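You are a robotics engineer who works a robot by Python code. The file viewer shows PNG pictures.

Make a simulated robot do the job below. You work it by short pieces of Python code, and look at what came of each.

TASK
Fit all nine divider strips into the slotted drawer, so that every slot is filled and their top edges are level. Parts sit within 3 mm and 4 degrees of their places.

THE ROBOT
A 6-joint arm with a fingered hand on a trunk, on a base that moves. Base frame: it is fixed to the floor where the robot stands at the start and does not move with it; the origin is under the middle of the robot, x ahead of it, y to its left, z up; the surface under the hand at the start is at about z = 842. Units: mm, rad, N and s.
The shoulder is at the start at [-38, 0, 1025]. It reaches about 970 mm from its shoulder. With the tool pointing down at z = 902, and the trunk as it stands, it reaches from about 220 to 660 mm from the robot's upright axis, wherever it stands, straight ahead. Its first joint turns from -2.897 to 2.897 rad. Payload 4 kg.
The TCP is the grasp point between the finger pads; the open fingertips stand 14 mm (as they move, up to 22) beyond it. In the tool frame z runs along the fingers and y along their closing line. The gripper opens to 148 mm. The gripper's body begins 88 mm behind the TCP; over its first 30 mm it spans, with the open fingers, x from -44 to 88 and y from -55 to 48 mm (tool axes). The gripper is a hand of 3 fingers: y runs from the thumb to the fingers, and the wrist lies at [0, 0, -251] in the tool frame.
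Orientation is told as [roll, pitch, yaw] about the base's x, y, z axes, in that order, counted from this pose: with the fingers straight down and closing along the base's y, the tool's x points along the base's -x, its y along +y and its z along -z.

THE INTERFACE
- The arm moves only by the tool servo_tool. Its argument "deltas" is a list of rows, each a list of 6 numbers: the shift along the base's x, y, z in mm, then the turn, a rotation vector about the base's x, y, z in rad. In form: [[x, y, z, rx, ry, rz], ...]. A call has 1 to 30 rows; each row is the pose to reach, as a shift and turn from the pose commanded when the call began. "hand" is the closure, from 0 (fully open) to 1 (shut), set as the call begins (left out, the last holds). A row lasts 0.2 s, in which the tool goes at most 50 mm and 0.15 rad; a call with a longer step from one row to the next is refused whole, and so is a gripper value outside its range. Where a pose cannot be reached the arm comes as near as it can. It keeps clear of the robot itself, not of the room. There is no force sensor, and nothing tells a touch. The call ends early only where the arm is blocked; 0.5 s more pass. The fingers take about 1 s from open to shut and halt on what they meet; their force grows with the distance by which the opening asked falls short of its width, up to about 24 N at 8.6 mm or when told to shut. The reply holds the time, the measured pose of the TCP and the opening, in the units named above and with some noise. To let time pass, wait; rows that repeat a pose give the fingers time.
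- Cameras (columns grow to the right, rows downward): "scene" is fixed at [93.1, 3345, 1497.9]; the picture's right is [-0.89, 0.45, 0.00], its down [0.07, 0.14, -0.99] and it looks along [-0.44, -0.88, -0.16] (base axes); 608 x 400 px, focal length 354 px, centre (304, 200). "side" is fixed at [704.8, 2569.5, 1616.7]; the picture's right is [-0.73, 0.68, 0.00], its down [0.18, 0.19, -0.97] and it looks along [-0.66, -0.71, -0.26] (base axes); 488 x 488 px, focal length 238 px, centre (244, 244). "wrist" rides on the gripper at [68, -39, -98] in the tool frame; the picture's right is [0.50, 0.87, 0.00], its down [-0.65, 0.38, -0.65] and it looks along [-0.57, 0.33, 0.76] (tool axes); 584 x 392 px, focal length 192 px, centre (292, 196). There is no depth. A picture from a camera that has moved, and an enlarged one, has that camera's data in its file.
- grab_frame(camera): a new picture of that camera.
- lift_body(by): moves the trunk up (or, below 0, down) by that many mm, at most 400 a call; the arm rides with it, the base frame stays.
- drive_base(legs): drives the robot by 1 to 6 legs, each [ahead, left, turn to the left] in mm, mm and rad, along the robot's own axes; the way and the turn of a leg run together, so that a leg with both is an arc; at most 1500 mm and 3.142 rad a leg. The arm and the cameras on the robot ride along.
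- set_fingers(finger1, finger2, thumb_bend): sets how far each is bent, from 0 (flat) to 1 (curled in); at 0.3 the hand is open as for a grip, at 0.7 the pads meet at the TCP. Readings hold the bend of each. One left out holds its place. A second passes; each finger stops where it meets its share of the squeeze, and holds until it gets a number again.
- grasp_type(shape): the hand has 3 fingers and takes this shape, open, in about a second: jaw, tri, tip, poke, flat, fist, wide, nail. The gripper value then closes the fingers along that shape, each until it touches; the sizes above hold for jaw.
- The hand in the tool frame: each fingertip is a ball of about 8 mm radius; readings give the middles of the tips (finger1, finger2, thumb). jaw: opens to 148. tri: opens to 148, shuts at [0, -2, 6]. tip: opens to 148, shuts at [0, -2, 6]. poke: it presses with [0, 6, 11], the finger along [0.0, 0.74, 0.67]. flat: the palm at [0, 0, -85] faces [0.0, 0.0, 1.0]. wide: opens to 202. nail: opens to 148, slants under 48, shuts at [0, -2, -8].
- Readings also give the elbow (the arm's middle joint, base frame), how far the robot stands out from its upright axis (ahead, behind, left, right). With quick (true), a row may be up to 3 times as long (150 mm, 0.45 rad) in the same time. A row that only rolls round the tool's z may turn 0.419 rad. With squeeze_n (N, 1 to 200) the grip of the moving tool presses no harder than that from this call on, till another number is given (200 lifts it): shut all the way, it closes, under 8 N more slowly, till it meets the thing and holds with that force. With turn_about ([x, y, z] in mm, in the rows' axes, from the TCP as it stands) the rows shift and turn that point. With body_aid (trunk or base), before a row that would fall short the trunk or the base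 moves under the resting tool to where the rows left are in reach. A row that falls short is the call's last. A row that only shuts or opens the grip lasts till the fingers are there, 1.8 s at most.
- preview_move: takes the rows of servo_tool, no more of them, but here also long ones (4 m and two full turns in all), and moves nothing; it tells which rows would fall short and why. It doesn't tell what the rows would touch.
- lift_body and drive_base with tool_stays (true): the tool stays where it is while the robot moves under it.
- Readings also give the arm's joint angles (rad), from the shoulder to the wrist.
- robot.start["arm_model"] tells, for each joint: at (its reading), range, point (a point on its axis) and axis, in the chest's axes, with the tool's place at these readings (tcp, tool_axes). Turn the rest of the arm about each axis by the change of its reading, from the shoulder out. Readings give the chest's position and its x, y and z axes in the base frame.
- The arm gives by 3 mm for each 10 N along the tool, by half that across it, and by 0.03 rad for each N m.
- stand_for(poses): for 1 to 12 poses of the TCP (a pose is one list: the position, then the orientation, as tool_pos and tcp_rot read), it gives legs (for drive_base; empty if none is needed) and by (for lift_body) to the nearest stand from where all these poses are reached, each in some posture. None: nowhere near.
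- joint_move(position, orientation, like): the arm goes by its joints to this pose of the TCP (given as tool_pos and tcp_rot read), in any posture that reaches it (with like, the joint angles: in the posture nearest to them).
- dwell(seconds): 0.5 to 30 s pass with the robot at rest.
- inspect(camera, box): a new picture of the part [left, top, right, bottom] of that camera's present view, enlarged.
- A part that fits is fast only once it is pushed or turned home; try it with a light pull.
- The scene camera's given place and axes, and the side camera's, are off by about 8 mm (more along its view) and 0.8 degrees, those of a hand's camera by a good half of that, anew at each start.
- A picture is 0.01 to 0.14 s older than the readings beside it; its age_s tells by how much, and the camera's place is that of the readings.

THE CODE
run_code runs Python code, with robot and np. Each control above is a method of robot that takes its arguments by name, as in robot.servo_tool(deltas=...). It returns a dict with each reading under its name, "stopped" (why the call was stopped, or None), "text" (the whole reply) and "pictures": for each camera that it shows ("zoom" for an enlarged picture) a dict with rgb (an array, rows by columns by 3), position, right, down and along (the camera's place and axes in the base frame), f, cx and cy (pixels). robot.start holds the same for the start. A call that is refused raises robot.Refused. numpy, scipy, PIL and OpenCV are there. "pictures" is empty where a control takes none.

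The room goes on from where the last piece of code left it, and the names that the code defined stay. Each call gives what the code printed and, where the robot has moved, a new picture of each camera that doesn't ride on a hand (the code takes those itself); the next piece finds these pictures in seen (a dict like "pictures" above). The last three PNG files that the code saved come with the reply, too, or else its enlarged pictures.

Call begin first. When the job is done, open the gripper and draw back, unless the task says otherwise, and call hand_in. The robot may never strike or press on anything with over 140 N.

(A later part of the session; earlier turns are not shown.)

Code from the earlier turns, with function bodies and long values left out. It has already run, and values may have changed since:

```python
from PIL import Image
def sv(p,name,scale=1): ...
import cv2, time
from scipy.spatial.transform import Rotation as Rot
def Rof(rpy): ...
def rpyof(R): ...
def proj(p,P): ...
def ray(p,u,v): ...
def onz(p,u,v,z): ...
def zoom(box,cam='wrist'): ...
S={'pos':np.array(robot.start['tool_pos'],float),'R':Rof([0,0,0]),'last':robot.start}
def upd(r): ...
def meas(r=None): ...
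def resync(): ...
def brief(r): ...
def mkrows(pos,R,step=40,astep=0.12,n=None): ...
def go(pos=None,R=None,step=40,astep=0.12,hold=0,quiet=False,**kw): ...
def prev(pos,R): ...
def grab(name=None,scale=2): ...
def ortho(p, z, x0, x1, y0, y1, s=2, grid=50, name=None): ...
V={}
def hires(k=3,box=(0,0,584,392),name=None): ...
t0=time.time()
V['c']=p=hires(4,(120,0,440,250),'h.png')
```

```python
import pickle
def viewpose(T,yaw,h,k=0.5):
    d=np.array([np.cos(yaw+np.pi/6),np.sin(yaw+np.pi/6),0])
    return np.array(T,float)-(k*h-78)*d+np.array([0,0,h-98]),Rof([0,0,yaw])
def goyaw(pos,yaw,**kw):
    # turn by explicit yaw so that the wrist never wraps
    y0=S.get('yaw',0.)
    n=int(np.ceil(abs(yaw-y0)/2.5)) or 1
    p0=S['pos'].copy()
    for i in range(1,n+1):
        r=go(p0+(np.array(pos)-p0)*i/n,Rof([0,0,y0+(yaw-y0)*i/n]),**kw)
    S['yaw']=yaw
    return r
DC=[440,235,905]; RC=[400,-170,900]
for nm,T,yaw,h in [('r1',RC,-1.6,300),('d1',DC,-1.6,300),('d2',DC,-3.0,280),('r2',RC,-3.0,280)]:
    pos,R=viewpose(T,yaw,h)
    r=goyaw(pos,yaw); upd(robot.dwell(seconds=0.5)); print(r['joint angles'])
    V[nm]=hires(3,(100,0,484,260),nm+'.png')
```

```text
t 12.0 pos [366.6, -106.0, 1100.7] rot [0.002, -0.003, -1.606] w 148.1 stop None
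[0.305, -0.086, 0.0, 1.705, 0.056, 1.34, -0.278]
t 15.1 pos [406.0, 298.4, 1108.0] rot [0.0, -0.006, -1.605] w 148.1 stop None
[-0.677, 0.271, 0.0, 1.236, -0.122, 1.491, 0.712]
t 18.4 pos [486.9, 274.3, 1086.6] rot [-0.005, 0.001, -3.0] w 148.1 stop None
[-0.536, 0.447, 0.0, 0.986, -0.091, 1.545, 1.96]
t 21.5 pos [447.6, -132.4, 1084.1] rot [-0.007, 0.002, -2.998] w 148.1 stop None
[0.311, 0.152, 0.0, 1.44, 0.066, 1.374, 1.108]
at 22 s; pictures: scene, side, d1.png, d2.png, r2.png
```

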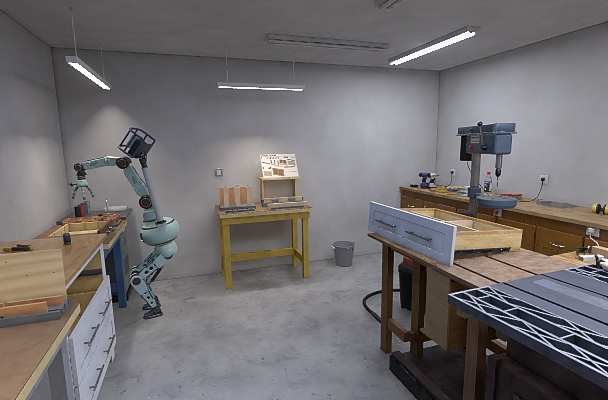

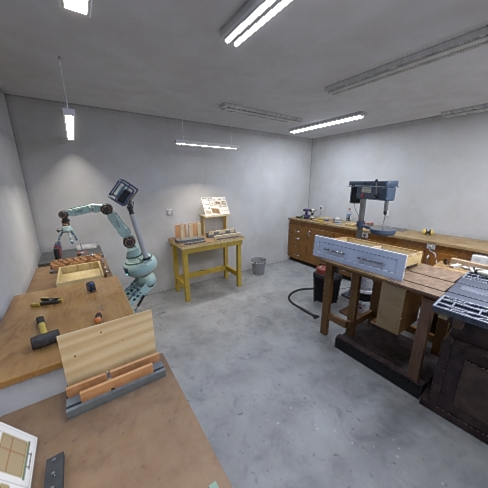

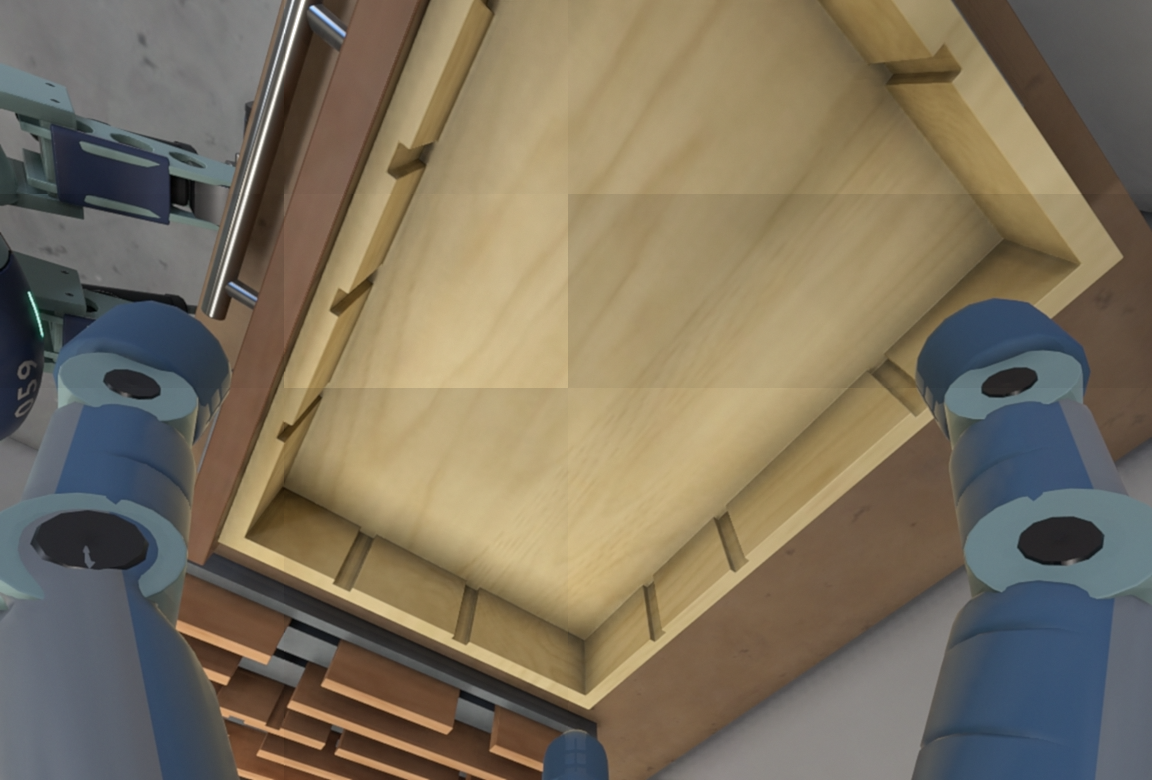

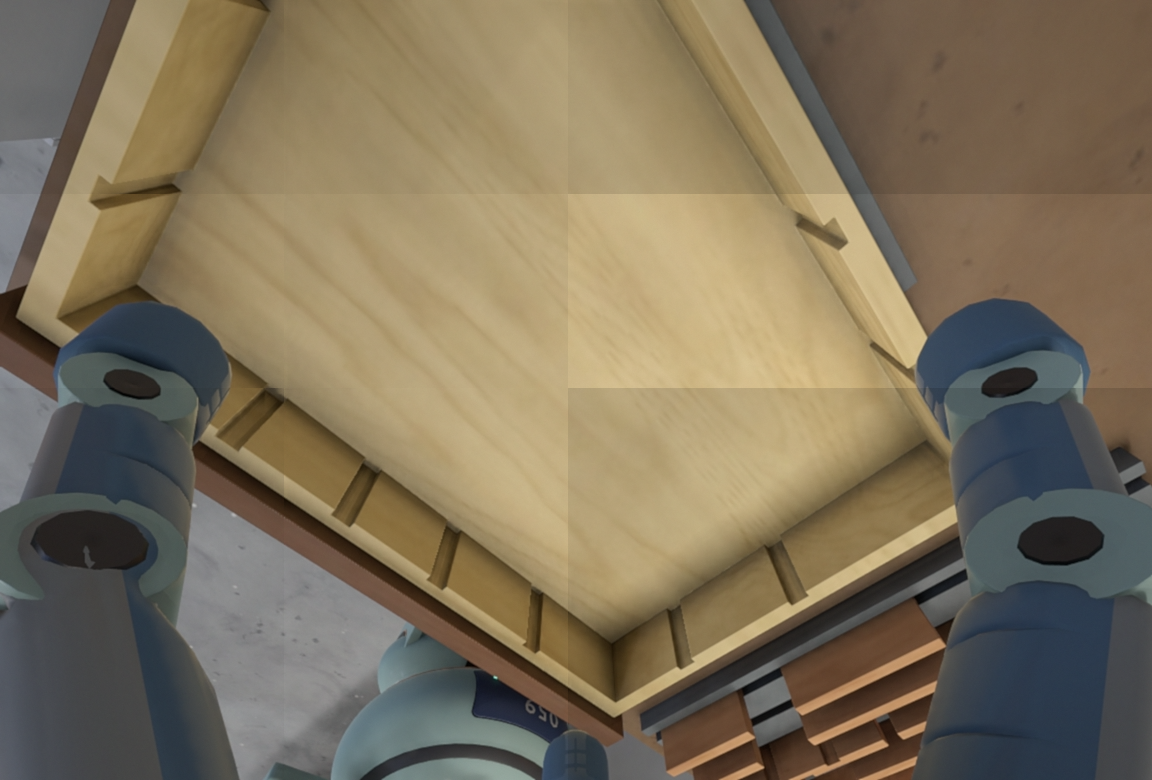

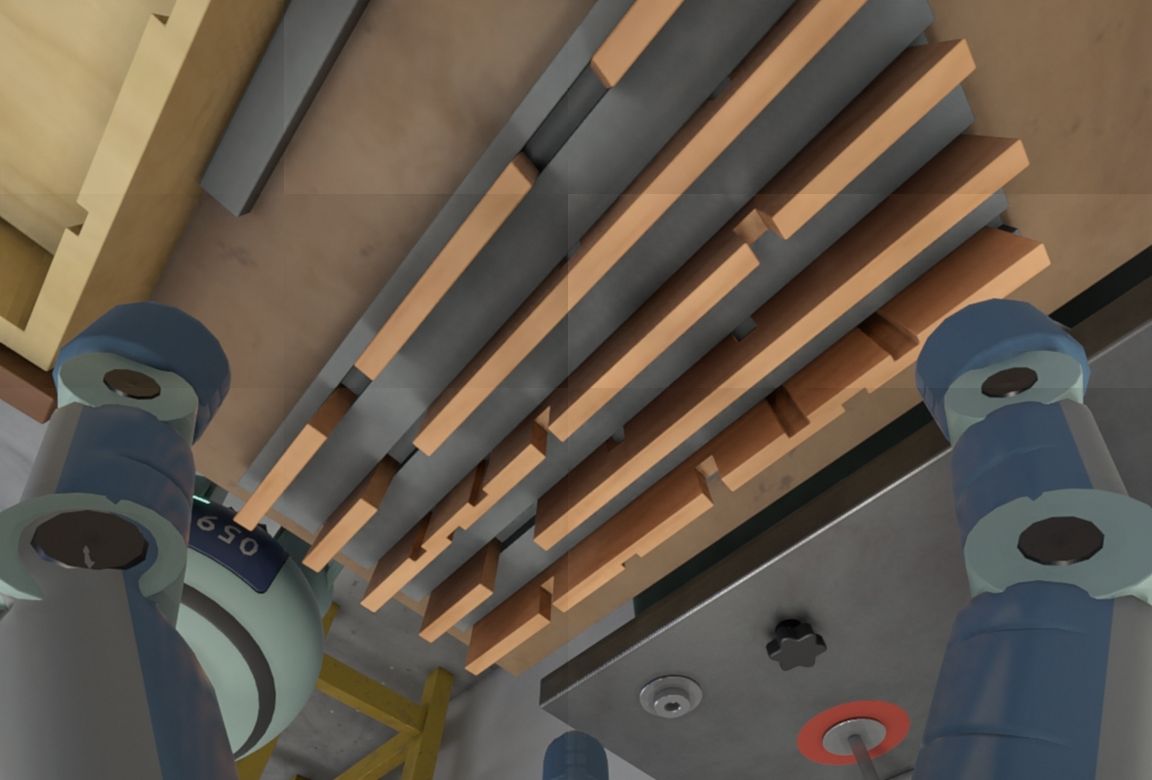

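```python
for nm,T,yaw,h in [('r3',[330,-170,900],-4.3,270),('d3',DC,-4.3,330)]:
    pos,R=viewpose(T,yaw,h)
    r=goyaw(pos,yaw); upd(robot.dwell(seconds=0.5)); print(r['joint angles'])
    V[nm]=hires(3,(100,0,484,260),nm+'.png')
pickle.dump(V,open('V.pkl','wb'))
sv(V['r1'],'r1b.png')
```

```text
t 24.6 pos [375.8, -204.8, 1071.7] rot [-0.004, -0.001, 1.979] w 148.1 stop None
[0.529, 0.054, 0.0, 1.63, 0.101, 1.293, 2.183]
t 27.5 pos [495.8, 139.8, 1130.1] rot [0.001, -0.005, 1.989] w 148.1 stop None
[-0.295, 0.3, 0.0, 1.077, -0.049, 1.588, 3.011]
at 28 s; pictures: scene, side, r3.png, d3.png, r1b.png
```

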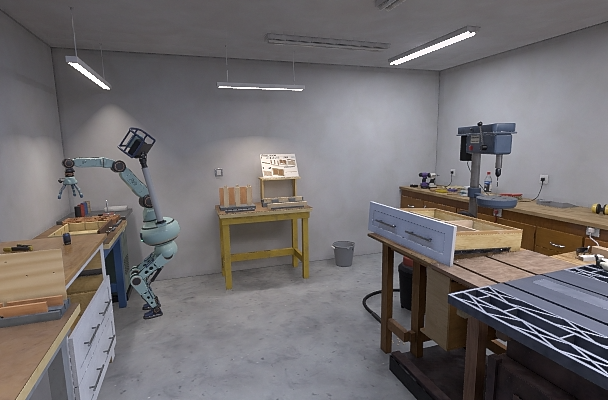

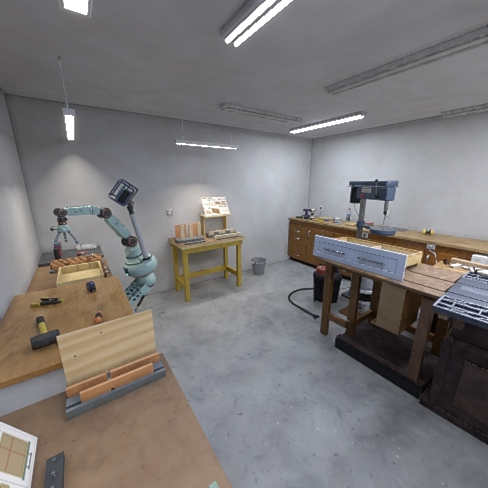

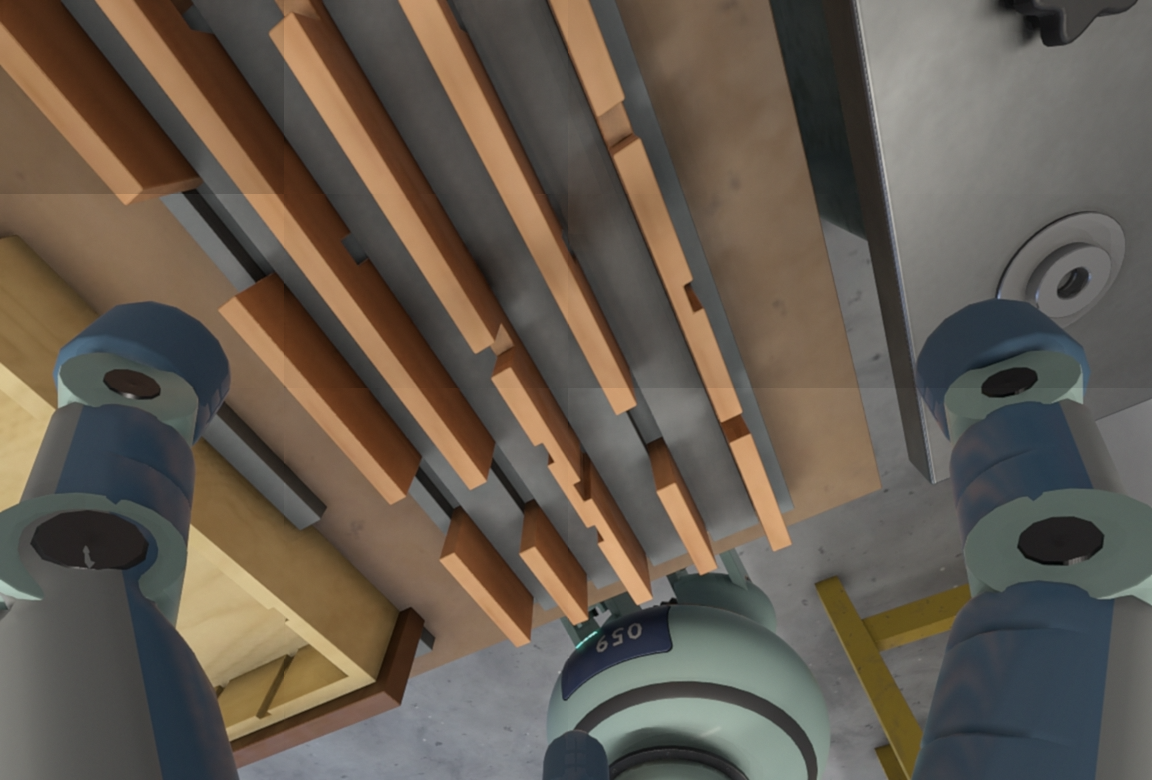

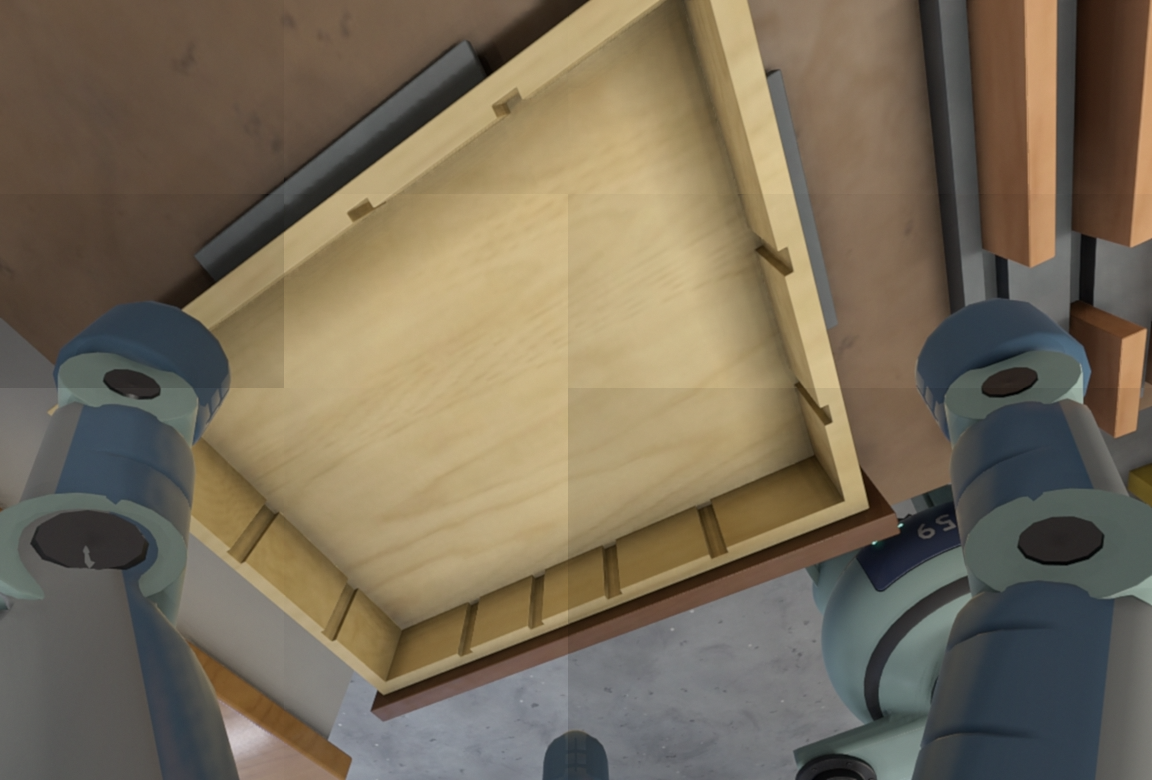

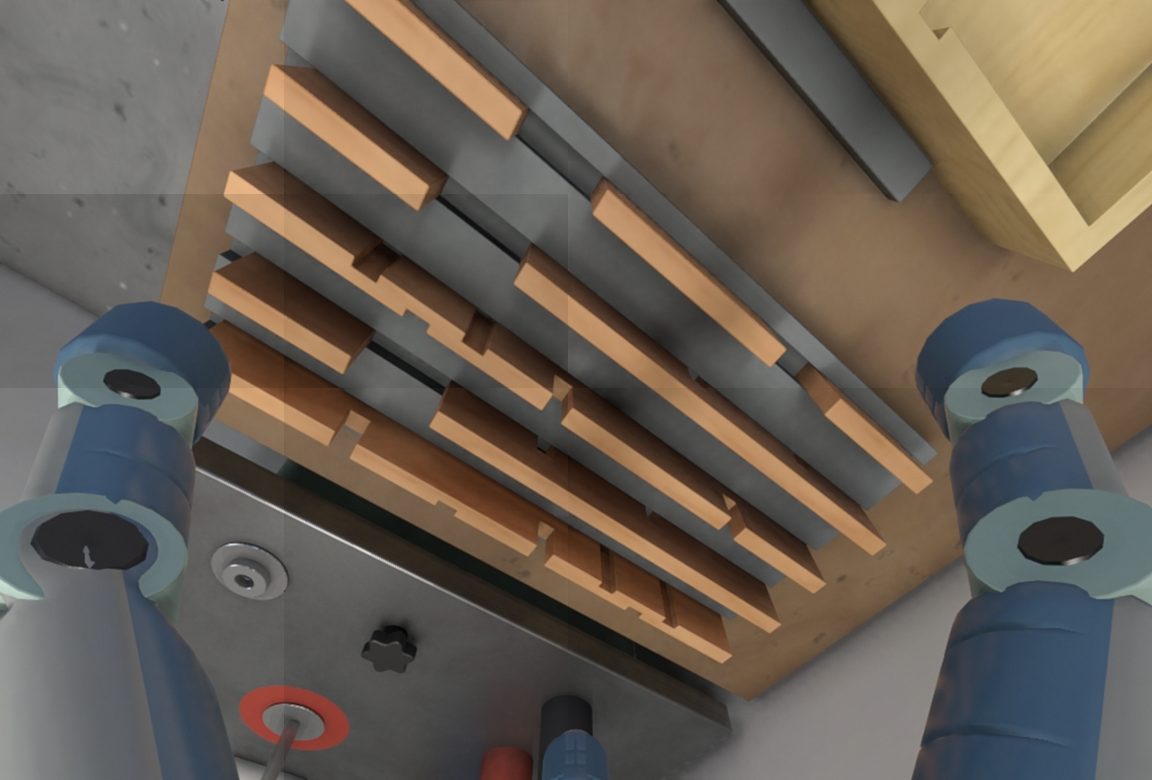

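```python
from scipy.optimize import least_squares
obs={'b':dict(FRo=(198,577),FRi=(236,572),FLo=(786,917),FLi=(785,899),FRf=(275,522),FLf=(769,836)),
'c':dict(FRo=(768,872),FRi=(799,870),Efp=(503,827),Efm=(487,820),Ffp=(437,788),Ffm=(420,781),Hfp=(358,757),Hfm=(340,749),Ifp=(281,711),Ifm=(260,702),Cfp=(583,842),Cfm=(568,835),Anp=(1157,245),Anm=(1141,225),Dnp=(1083,146),Dnm=(1066,122)),
'd1':dict(FLo=(1122,256),FLi=(1079,265),FRo=(589,709),FRi=(587,694),NRo=(217,543),NRi=(246,537),FRf=(585,640),NRf=(284,488),FLf=(1003,239)),
'd2':dict(NLo=(16,317),NLi=(59,319),NRo=(617,716),NRi=(615,702),NRf=(612,642),NLf=(138,286),FRf=(927,440)),
'd3':dict(NRo=(868,508),NRi=(844,501),NLo=(385,694),NLi=(387,680),NRf=(815,455),NLf=(401,629)),
'r1':dict(FRo=(1073,270),FRi=(1088,227),Ifm=(724,662),Ifp=(731,655),Hfm=(773,632),Hfp=(780,624),Ffm=(817,592),Ffp=(825,583),Efm=(877,555),Efp=(885,546),Cfm=(921,493),Cfp=(932,481),Dnm=(265,95),Dnp=(271,66),Fnm=(225,195),Fnp=(231,172)),
'r2':dict(NRo=(48,371),NRi=(25,331),Ffp=(966,39),Ffm=(975,67),Hfp=(1022,140),Hfm=(1029,163),Ifp=(1044,244),Ifm=(1050,264),Anp=(234,518),Anm=(249,531),Dnp=(304,561),Dnm=(318,572),Fnp=(362,602),Fnm=(375,612),Gnp=(419,634),Gnm=(431,642),Inp=(465,667),Inm=(476,674)),
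'r3':dict(NRo=(377,680),NRi=(348,675),Anp=(514,645),Anm=(529,642),Dnp=(573,624),Dnm=(587,620),Fnp=(637,603),Fnm=(651,599),Gnp=(700,574),Gnm=(715,570),Inp=(774,550),Inm=(790,545))}
names=sorted({n for o in obs.values() for n in o})
def cal(p,c):
    # c: shift (3) and turn (3) in the camera's own axes, focal scale
    A=np.stack([p['right'],p['down'],p['along']],1)
    U,_,Wt=np.linalg.svd(A); A=U@Wt
    B=A@Rot.from_rotvec(c[3:6]).as_matrix()
    q=dict(p); q.update(position=p['position']+A@c[:3],right=B[:,0],down=B[:,1],along=B[:,2],f=p['f']*(1+(c[6] if len(c)>6 else 0)))
    return q
P0=np.array([np.mean([onz(V[v],*o[n],900) for v,o in obs.items() if n in o],0) for n in names])
def res(x,nf=6):
    c=x[:7].copy(); 
    if nf==6: c[6]=0
    P=x[7:].reshape(-1,3); out=[]
    for v,o in obs.items():
        q=cal(V[v],c)
        for n,uv in o.items(): out+=list(proj(q,P[names.index(n)])[0]-uv)
    return np.array(out)
for nf in (7,6):
    s=least_squares(res,np.r_[np.zeros(7),P0.ravel()],args=(nf,),loss='soft_l1',x_scale='jac')
    print(s.x[:7].round(4),np.sqrt(np.mean(s.fun**2)))
C=s.x[:6].copy(); P=s.x[7:].reshape(-1,3)
for n,pp in zip(names,P): print(n,pp.round(1))
i=0
for v,o in obs.items():
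    e=s.fun[i:i+2*len(o)].reshape(-1,2); i+=2*len(o); print(v,e.mean(0).round(2),e.std(0).round(2))
```

```text
[ 1.70640e+00  5.63840e+01 -6.99658e+01  2.20000e-03 -4.40000e-03
  3.60000e-03  9.70000e-03] 0.9605184332504081
[ 1.5982000e+00  4.3822700e+01 -5.1573100e+01  3.7000000e-03
 -4.1000000e-03  3.7000000e-03  3.1294156e+03] 1.010789386721019
Anm [222.8 -51.1 952.7]
Anp [223.5 -39.6 949.6]
Cfm [ 613.4 -105.1  950.3]
Cfp [610.4 -95.5 953.4]
Dnm [217.  -97.7 953.8]
Dnp [218.3 -87.1 952.1]
Efm [ 626.9 -153.8  949.6]
Efp [ 621.5 -144.2  955. ]
FLf [611.5 425.7 899.1]
FLi [613.9 426.3 960.2]
FLo [627.  437.8 961.9]
FRf [558.1  31.8 897.1]
FRi [558.9  30.8 959.9]
FRo [569.2  15.8 961.5]
Ffm [ 612.2 -199.1  952.2]
Ffp [ 614.6 -189.5  950.5]
Fnm [ 208.5 -142.1  954.9]
Fnp [ 209.4 -132.1  953.4]
Gnm [ 205.3 -187.7  954.8]
Gnp [ 205.4 -177.6  952.3]
Hfm [ 610.8 -245.5  952.5]
Hfp [ 612.9 -235.9  951.4]
Ifm [ 599.  -290.6  952.9]
Ifp [ 601.  -280.5  952. ]
Inm [ 193.8 -233.1  953.1]
Inp [ 193.5 -223.3  950.6]
NLf [340.1 462.3 903. ]
NLi [336.7 464.9 961.5]
NLo [324.9 481.2 961.5]
NRf [282.   70.4 897.7]
NRi [281.9  70.8 961.8]
NRo [267.1  58.9 962.3]
b [-0.1  -0.15] [0.38 0.35]
c [-0.07  0.35] [1.01 0.78]
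d1 [ 0.76 -0.18] [1.23 0.38]
d2 [-0.45  0.48] [0.99 0.76]
d3 [0.19 0.02] [0.37 0.48]
r1 [-0.55 -0.51] [1.39 1.34]
r2 [0.08 0.42] [0.61 0.61]
r3 [ 0.46 -0.68] [1.37 0.37]
at 28 s; pictures: none, as the robot has not moved
```

```python
CAMT=np.array([68,-39,-98.])
def tiltpose(T,yaw,tilt,dist):
    # tilt>0 : camera looks more steeply down
    R=Rof([0,0,yaw]); right=R@np.array([.5,.866,0])
    R=Rot.from_rotvec(-right*tilt).as_matrix()@R
    al=R@np.array([-.566,.328,.756]); dn=R@np.array([-.654,.38,-.654])
    d=al-0.28*dn; d/=np.linalg.norm(d)
    cam=np.array(T,float)-d*dist
    return cam-R@CAMT,R
goyaw([420,140,1150],-3.0)
for nm,T,yaw,tilt,dist in [('d4',DC,-3.0,0.5,370),('d5',DC,-1.6,0.5,370),('r4',RC,-1.6,0.5,340),('r5',RC,-1.6,-0.3,400),('r6',RC,0,0.5,340),('d6',DC,0,0.5,370)]:
    pos,R=tiltpose(T,yaw,tilt,dist); print(nm,pos.round(),(R@np.array([-.566,.328,.756])).round(2))
    t=prev(pos,R)
    if not t.startswith('every'): print(t); continue
    r=go(pos,R); S['yaw']=yaw; upd(robot.dwell(seconds=0.5))
    V[nm]=hires(3,(100,0,484,260),nm+'.png')
pickle.dump(V,open('V.pkl','wb'))
```

```text
t 30.6 pos [404.7, 94.6, 1143.8] rot [-0.004, -0.006, -2.992] w 148.1 stop None
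d4 [ 584.  348. 1075.] [-0.74 -0.58 -0.35]
would fall short: row 4, 5, 6, 7 (row 4: joint 5 at its end (1 is at the shoulder); short by 7.0 mm and 0.017 rad; no clear posture reaches the last pose from here; it does with the base 141.0 mm ahead and 141.0 to the left; with body_aid the robot looks for a place from which the rows are in reach)
fingertips at the last pose, as now bent (base frame): [[640.0, 269.0, 1042.0], [512.0, 257.0, 1102.0], [552.0, 380.0, 1043.0]]
d5 [ 353.  396. 1075.] [ 0.45 -0.82 -0.35]
t 33.6 pos [339.0, 351.9, 1067.8] rot [0.265, -0.436, -1.654] w 148.1 stop None
r4 [ 324.  -30. 1052.] [ 0.45 -0.82 -0.35]
t 36.7 pos [311.2, -74.2, 1042.8] rot [0.26, -0.433, -1.652] w 148.1 stop None
r5 [ 395. -161. 1179.] [ 0.19 -0.35 -0.92]
t 39.1 pos [382.1, -204.6, 1174.5] rot [-0.152, 0.256, -1.609] w 148.1 stop None
r6 [ 263. -250. 1052.] [ 0.81  0.47 -0.35]
would fall short: row 15 (row 15: joint 6 at its end (1 is at the shoulder); short by 5.0 mm and 0.035 rad; another posture of the arm reaches the last pose; with body_aid the robot looks for a place from which the rows are in reach)
fingertips at the last pose, as now bent (base frame): [[185.0, -249.0, 1019.0], [313.0, -256.0, 1079.0], [256.0, -372.0, 1020.0]]
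d6 [ 282.  143. 1075.] [ 0.81  0.47 -0.35]
t 43.1 pos [266.1, 99.5, 1066.1] rot [0.263, -0.434, -0.05] w 148.1 stop None
at 44 s; pictures: scene, side, r4.png, r5.png, d6.png
```

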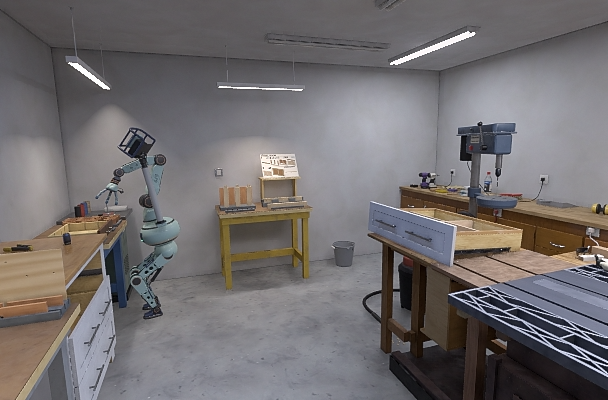

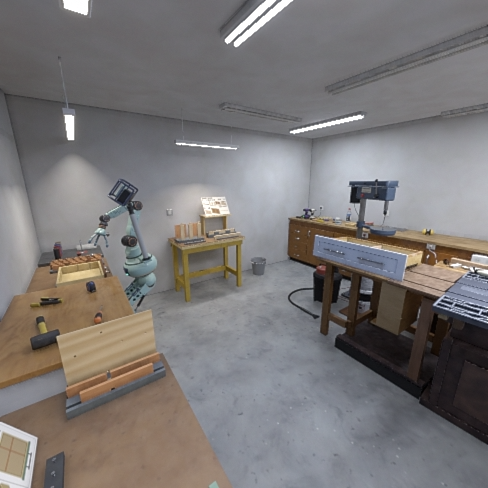

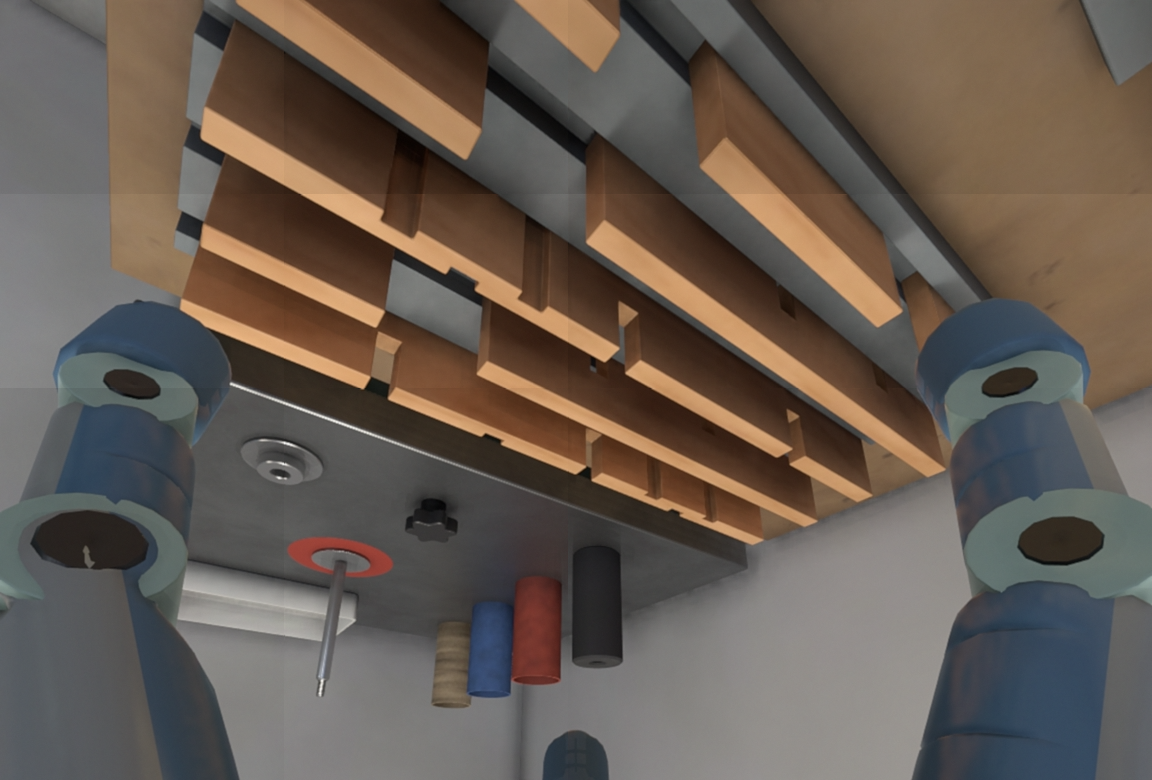

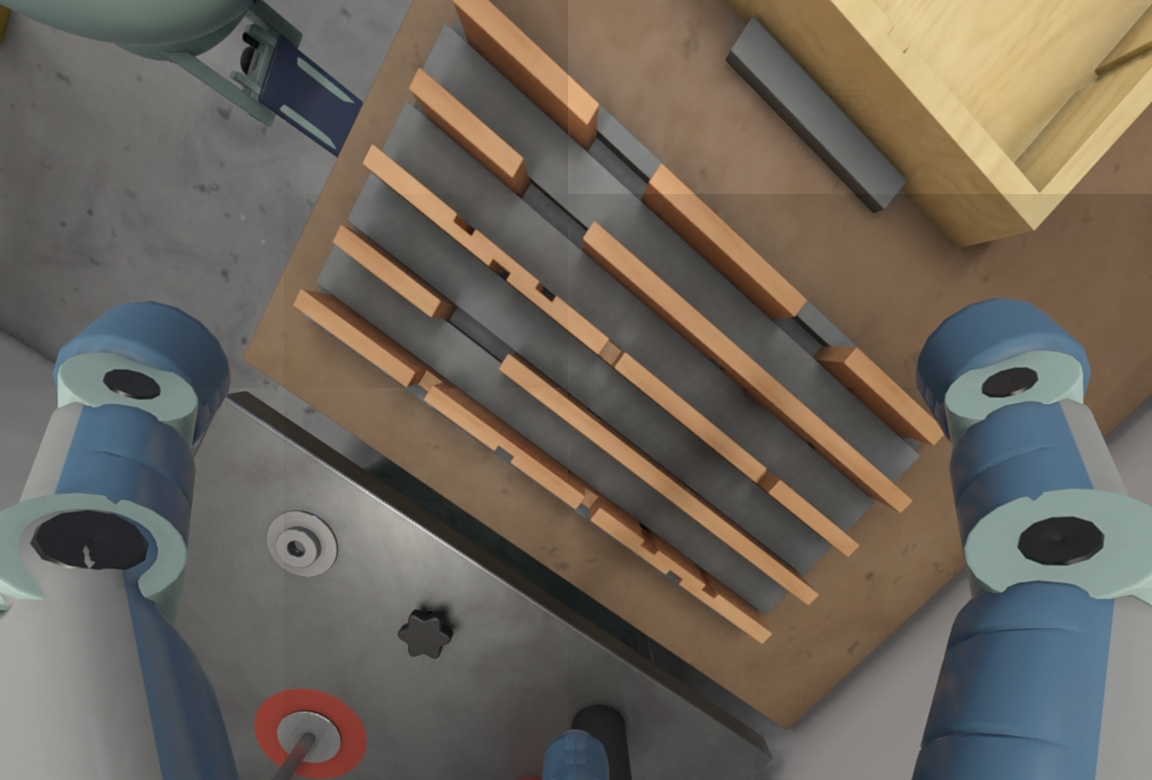

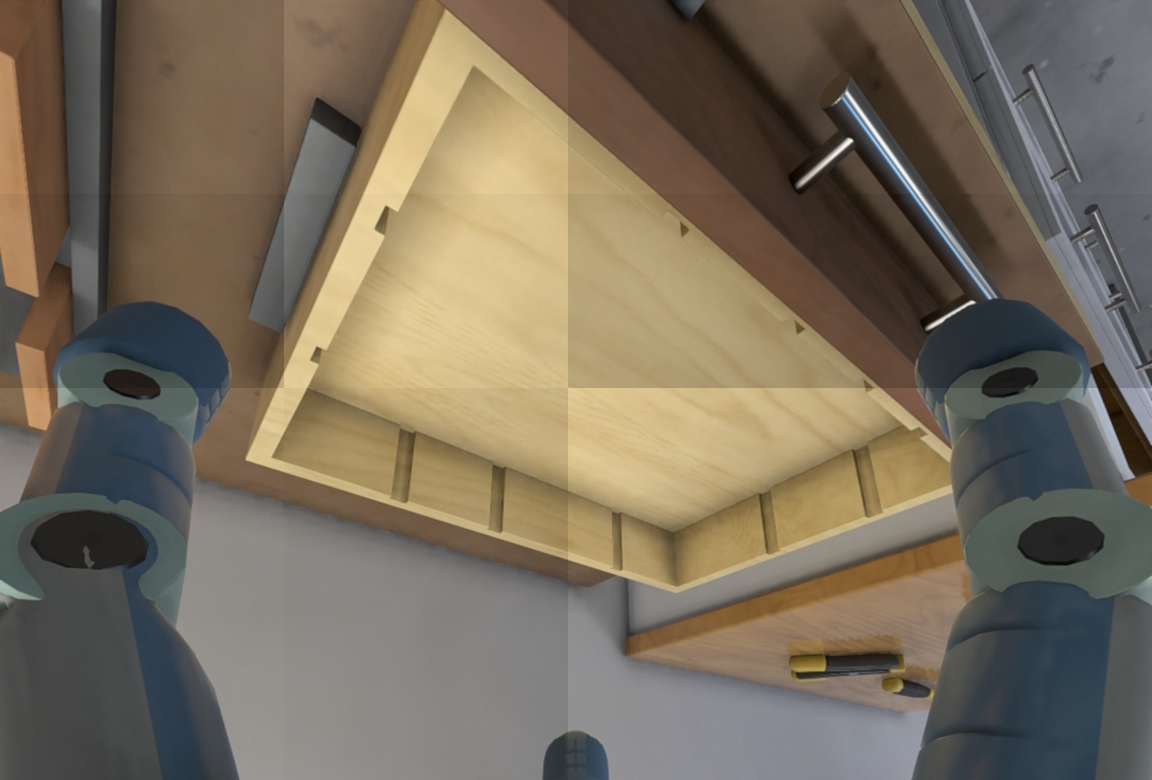

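```python
resync()
def go(pos=None,R=None,step=40,astep=0.12,hold=0,quiet=False,tol=6,**kw):
    pos=S['pos'].copy() if pos is None else np.asarray(pos,float)
    R=S['R'] if R is None else R
    while True:
        rows=mkrows(pos,R,step,astep)
        done=len(rows)<=30
        rows=rows[:30]
        if done and hold: rows=(rows+[rows[-1]]*hold)[:30]
        r=upd(robot.servo_tool(deltas=[[float(x) for x in w] for w in rows],**kw))
        w=np.array(rows[-1])
        S['pos']=S['pos']+w[:3]; S['R']=Rot.from_rotvec(w[3:]).as_matrix()@S['R']
        mp,mR=meas()
        extra=[l for l in r['text'].split('\n') if not l.startswith(('t:','tool_pos','tcp_rot','width','shape','bend','fingertips','joint angles','elbow','joints allow','trunk travel','robot x','stands out','chest'))]
        if extra: print('NOTE',extra)
        if r['stopped'] or np.linalg.norm(mp-S['pos'])>tol or Rot.from_matrix(mR@S['R'].T).magnitude()>0.05:
            print('OFF',S['pos'].round(1),r['text']); resync(); raise RuntimeError('move fell short')
        if done: break
    if not quiet: brief(r)
    return r
obs['r4']=dict(Fnm=(200,138),Fnp=(204,108),Gnm=(200,246),Gnp=(204,226),Inm=(180,306),Inp=(183,292),Efm=(931,477),Efp=(946,470),Ffm=(859,501),Ffp=(872,495),Hfm=(806,526),Hfp=(818,520),Ifm=(754,545),Ifp=(763,540))
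obs['r5']=dict(Dnm=(409,87),Dnp=(418,69),Fnm=(363,161),Fnp=(372,145),Gnm=(333,241),Gnp=(341,225),Inm=(293,304),Inp=(301,290),Cfm=(934,445),Efm=(902,512),Efp=(912,501),Ffm=(849,557),Ffp=(858,546),Hfm=(810,604),Hfp=(818,595),Ifm=(763,643),Ifp=(771,634),FRo=(1034,231),FRi=(1038,193))
obs['d6']=dict(FRo=(246,459),FRi=(272,457),FLo=(677,592),FLi=(677,584),NRi=(474,65),FLf=(674,531),FRf=(308,389))
def res(x,nf=6):
    c=x[:7].copy(); 
    if nf==6: c[6]=0
    P=x[7:].reshape(-1,3); out=[]
    for v,o in obs.items():
        q=cal(V[v],c)
        for n,uv in o.items(): out+=list(proj(q,P[names.index(n)])[0]-uv)
    return np.array(out)
for nf in (7,6):
    s=least_squares(res,np.r_[np.zeros(7),P0.ravel()],args=(nf,),loss='soft_l1',x_scale='jac')
    print(s.x[:7].round(4),np.sqrt(np.mean(s.fun**2)))
C=s.x[:6].copy(); P=s.x[7:].reshape(-1,3)
for n,pp in zip(names,P): print(n,pp.round(1))
i=0
for v,o in obs.items():
    e=s.fun[i:i+2*len(o)].reshape(-1,2); i+=2*len(o); print(v,e.mean(0).round(2),e.std(0).round(2))
go([350,100,1120],Rof([0,0,0]))
```

```text
[ 0.9335  0.6137 -0.9756  0.0032 -0.0023  0.0039  0.0015] 1.5628667675737342
[ 8.80400e-01  6.48100e-01 -4.56600e-01  3.30000e-03 -2.20000e-03
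  3.90000e-03 -1.81326e+01] 1.5678589935821055
Anm [223.9 -51.5 887.8]
Anp [224.6 -40.2 884.7]
Cfm [ 609.6 -105.4  887.5]
Cfp [608.  -95.6 889.8]
Dnm [218.  -97.7 888.9]
Dnp [219.3 -87.5 887.8]
Efm [ 622.4 -153.1  888.2]
Efp [ 621.7 -143.4  888.8]
FLf [611.4 425.2 832.7]
FLi [613.5 425.7 894.2]
FLo [626.7 437.2 895.9]
FRf [557.2  34.2 834.3]
FRi [558.4  31.  894. ]
FRo [569.5  15.8 894.9]
Ffm [ 610.8 -198.3  887.7]
Ffp [ 612.9 -188.7  886.4]
Fnm [ 207.9 -142.   888.3]
Fnp [ 209.3 -132.   887.1]
Gnm [ 205.4 -187.6  888.7]
Gnp [ 207.1 -177.5  888.2]
Hfm [ 609.4 -244.2  888. ]
Hfp [ 611.5 -234.9  886.6]
Ifm [ 597.6 -289.   888.6]
Ifp [ 599.6 -279.3  887.5]
Inm [ 193.  -233.1  884.5]
Inp [ 194.8 -223.   884.6]
NLf [340.3 461.2 837.8]
NLi [337.  463.7 896.2]
NLo [325.2 479.9 896. ]
NRf [283.1  71.5 833.5]
NRi [281.1  70.2 894.6]
NRo [266.4  58.4 895.7]
b [-0.31 -0.46] [0.96 1.21]
c [-0.13  0.23] [0.89 0.78]
d1 [ 0.2  -0.46] [0.7 0.6]
d2 [-0.47  0.7 ] [0.95 0.85]
d3 [ 0.72 -0.75] [1.18 0.75]
r1 [-0.44 -1.57] [1.93 2.01]
r2 [-0.18  0.42] [0.57 0.88]
r3 [ 0.59 -1.06] [1.1  0.61]
r4 [-0.72  0.14] [1.53 0.61]
r5 [0.6  0.61] [0.55 0.71]
d6 [-1.89  0.95] [5.3  1.87]
t 45.0 pos [349.8, 99.0, 1119.8] rot [-0.003, -0.006, -0.002] w 148.1 stop None
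at 45 s; pictures: scene, side
```

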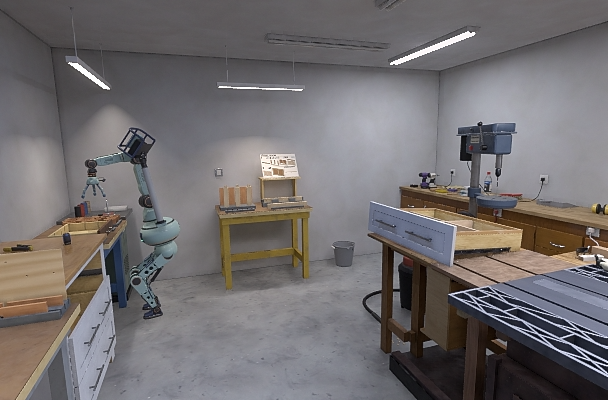

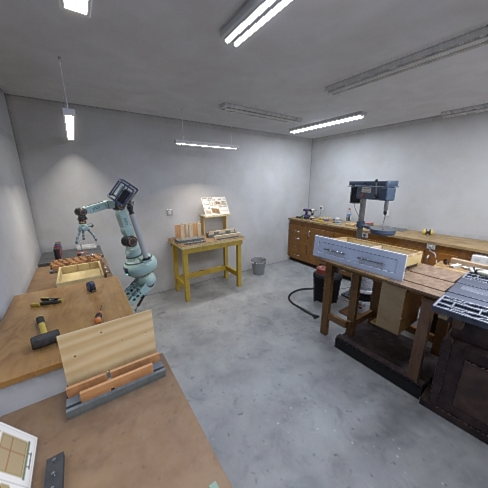

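```python
def Rz(a): return Rot.from_rotvec([0,0,a]).as_matrix()
def plane(p,O,eu,ev,u0,u1,v0,v1,s=3,grid=20,name=None):
    # picture: right = +eu, up = +ev
    us=u0+(np.arange(int((u1-u0)*s))+.5)/s; vs=v1-(np.arange(int((v1-v0)*s))+.5)/s
    U,Vv=np.meshgrid(us,vs)
    uv,d=proj(p,np.array(O)+U[...,None]*eu+Vv[...,None]*ev); uv[d<=0]=-100
    im=np.ascontiguousarray(cv2.remap(p['rgb'],(uv[...,0]-.5).astype('f4'),(uv[...,1]-.5).astype('f4'),cv2.INTER_CUBIC))
    if grid:
        for u in np.arange(np.ceil(u0/grid)*grid,u1,grid):
            a=int((u-u0)*s); cv2.line(im,(a,0),(a,8),(255,0,0),1); cv2.putText(im,'%d'%u,(a-10,20),0,.35,(0,255,255),1)
            for v in np.arange(np.ceil(v0/grid)*grid,v1,grid):
                cv2.circle(im,(a,int((v1-v)*s)),1,(0,0,255),-1)
        for v in np.arange(np.ceil(v0/grid)*grid,v1,grid):
            b=int((v1-v)*s); cv2.line(im,(0,b),(8,b),(255,0,0),1); cv2.putText(im,'%d'%v,(10,b+4),0,.35,(0,255,255),1)
    if name: Image.fromarray(im).save(name)
    return im
th=np.arctan2(31-70.2,558.4-281.1); th2=np.arctan2(-(337-281.1),463.7-70.2); print(th,th2)
th=-0.1405
eu=Rz(th)[:,0]; ev=Rz(th)[:,1]; O=np.array([281.3,70.2,895])
plane(cal(V['d3'],C),O,eu,ev,-40,320,-30,430,s=2.5,name='a.png')
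plane(cal(V['b'],C),O,eu,ev,-40,320,-30,430,s=2.5,name='b.png')
plane(cal(V['r5'],C),O+[0,0,-7.5],eu,ev,-70,390,-340,-90,s=3,name='c.png');
```

```text
-0.1404326310688673 -0.14111424804615663
at 45 s; pictures: a.png, b.png, c.png
```

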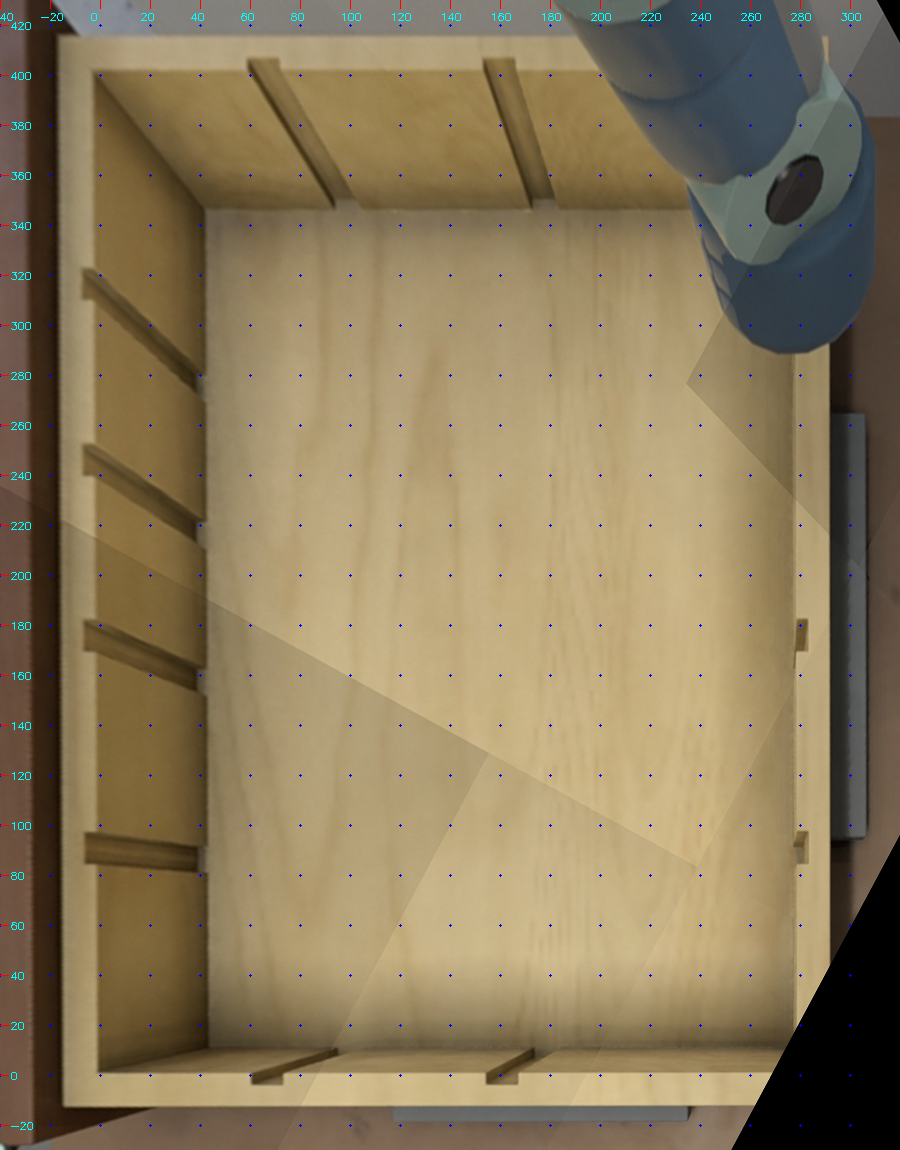

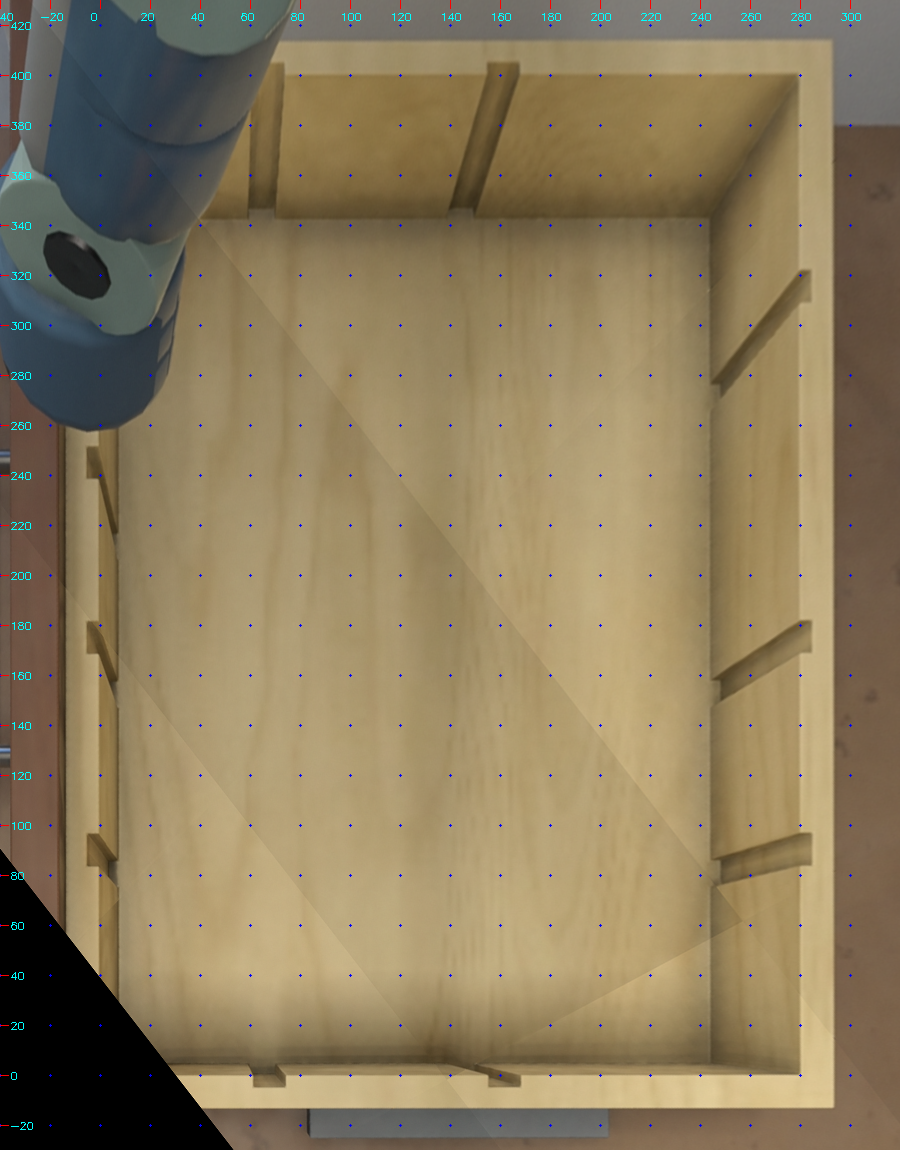

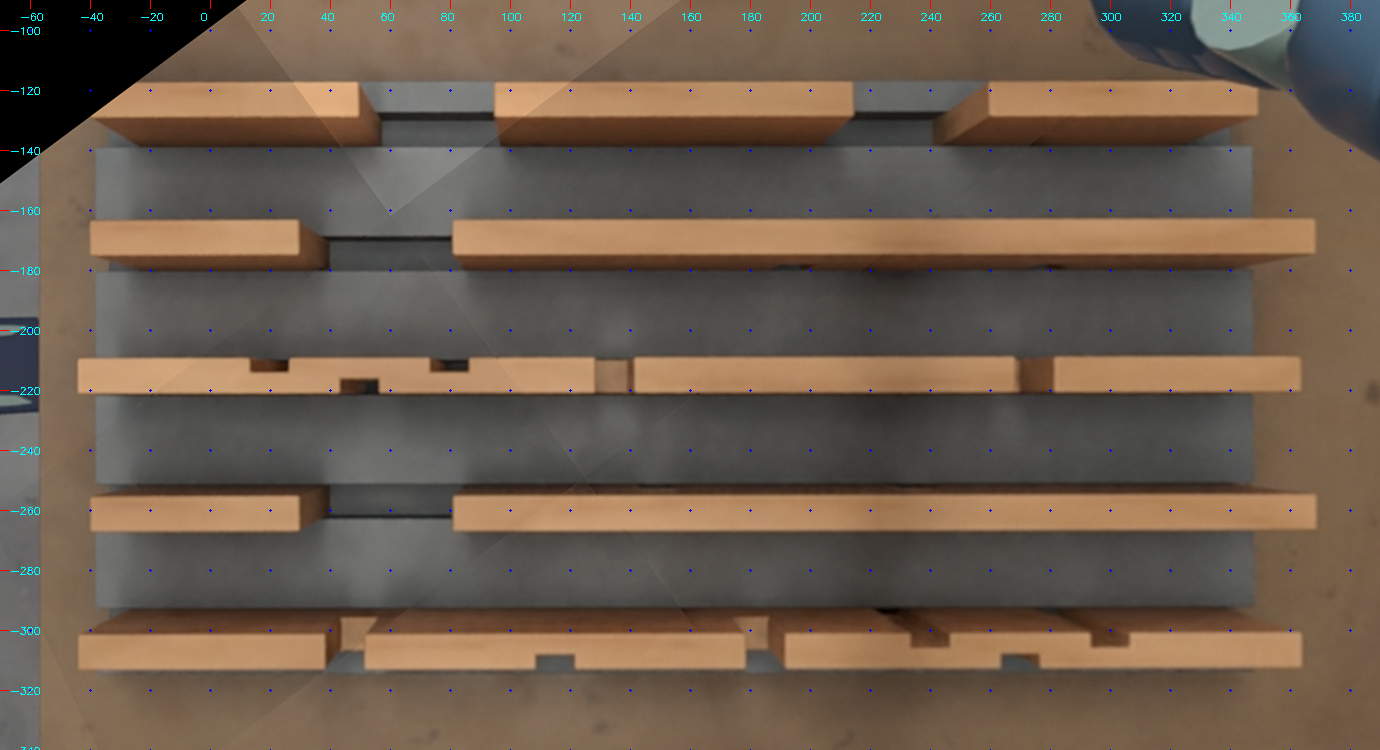

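```python
def hand(h,n=1,**kw):
    r=upd(robot.servo_tool(deltas=[[0.]*6]*n,hand=float(h),**kw)); 
    print('hand',h,'w',r['width'],'bend',r['bend'],'tips',r['fingertips'],'pos',r['tool_pos'],r['tcp_rot'],r['stopped']); return r
def sidez(P,cam='scene',w=100,name=None,scale=2):
    p0=seen[cam] if cam in seen else robot.start['pictures'][cam]
    uv,_=proj(p0,P); H,W=p0['rgb'].shape[:2]; h=w*H/W
    l=np.clip(uv[0]-w/2,0,W-w); t=np.clip(uv[1]-h/2,0,H-h)
    z=zoom([l,t,l+w,t+h],cam)
    if name: sv(z,name,scale)
    return z
for h in (0.3,0.5,0.6,0.7,0.8):
    hand(h,3)
grab('w.png')
sidez(S['pos']+[0,0,50],w=60,name='a.png')
for h in (0.9,1.0): hand(h,3)
grab('w2.png');
```

```text
hand 0.3 w 101.2 bend [0.42, 0.42, 0.44] tips [[52.3, 29.6, 6.0], [-51.3, 29.7, 6.4], [-0.1, -60.5, 6.1]] pos [350.7, 99.1, 1118.6] [-0.001, -0.006, 0.0] None
hand 0.5 w 73.8 bend [0.5, 0.5, 0.5] tips [[39.5, 22.5, 5.8], [-39.5, 22.2, 6.1], [0.8, -45.2, 5.3]] pos [350.7, 99.1, 1118.6] [-0.001, -0.006, 0.0] None
hand 0.6 w 56.9 bend [0.54, 0.54, 0.55] tips [[31.9, 18.8, 5.7], [-32.3, 18.4, 5.5], [0.3, -37.1, 5.9]] pos [350.7, 99.1, 1118.7] [-0.001, -0.006, 0.0] None
hand 0.7 w 44.5 bend [0.58, 0.58, 0.58] tips [[26.0, 14.9, 6.2], [-25.6, 15.5, 6.1], [-0.1, -30.0, 6.1]] pos [350.7, 99.1, 1118.6] [-0.001, -0.006, 0.0] None
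hand 0.8 w 29.9 bend [0.63, 0.63, 0.62] tips [[18.2, 11.7, 5.0], [-18.8, 10.8, 4.9], [-0.6, -21.2, 4.2]] pos [350.7, 99.1, 1118.6] [-0.001, -0.006, 0.0] None
hand 0.9 w 14.6 bend [0.67, 0.67, 0.66] tips [[12.7, 7.1, 5.5], [-12.4, 7.1, 6.2], [0.6, -15.0, 5.5]] pos [350.7, 99.1, 1118.6] [-0.001, -0.006, 0.0] None
hand 1.0 w 0.0 bend [0.71, 0.71, 0.7] tips [[4.7, 2.6, 5.5], [-4.6, 3.8, 5.6], [0.4, -5.2, 5.3]] pos [350.7, 99.1, 1118.7] [-0.001, -0.006, 0.0] None
at 55 s; pictures: scene, side, w.png, a.png, w2.png
```

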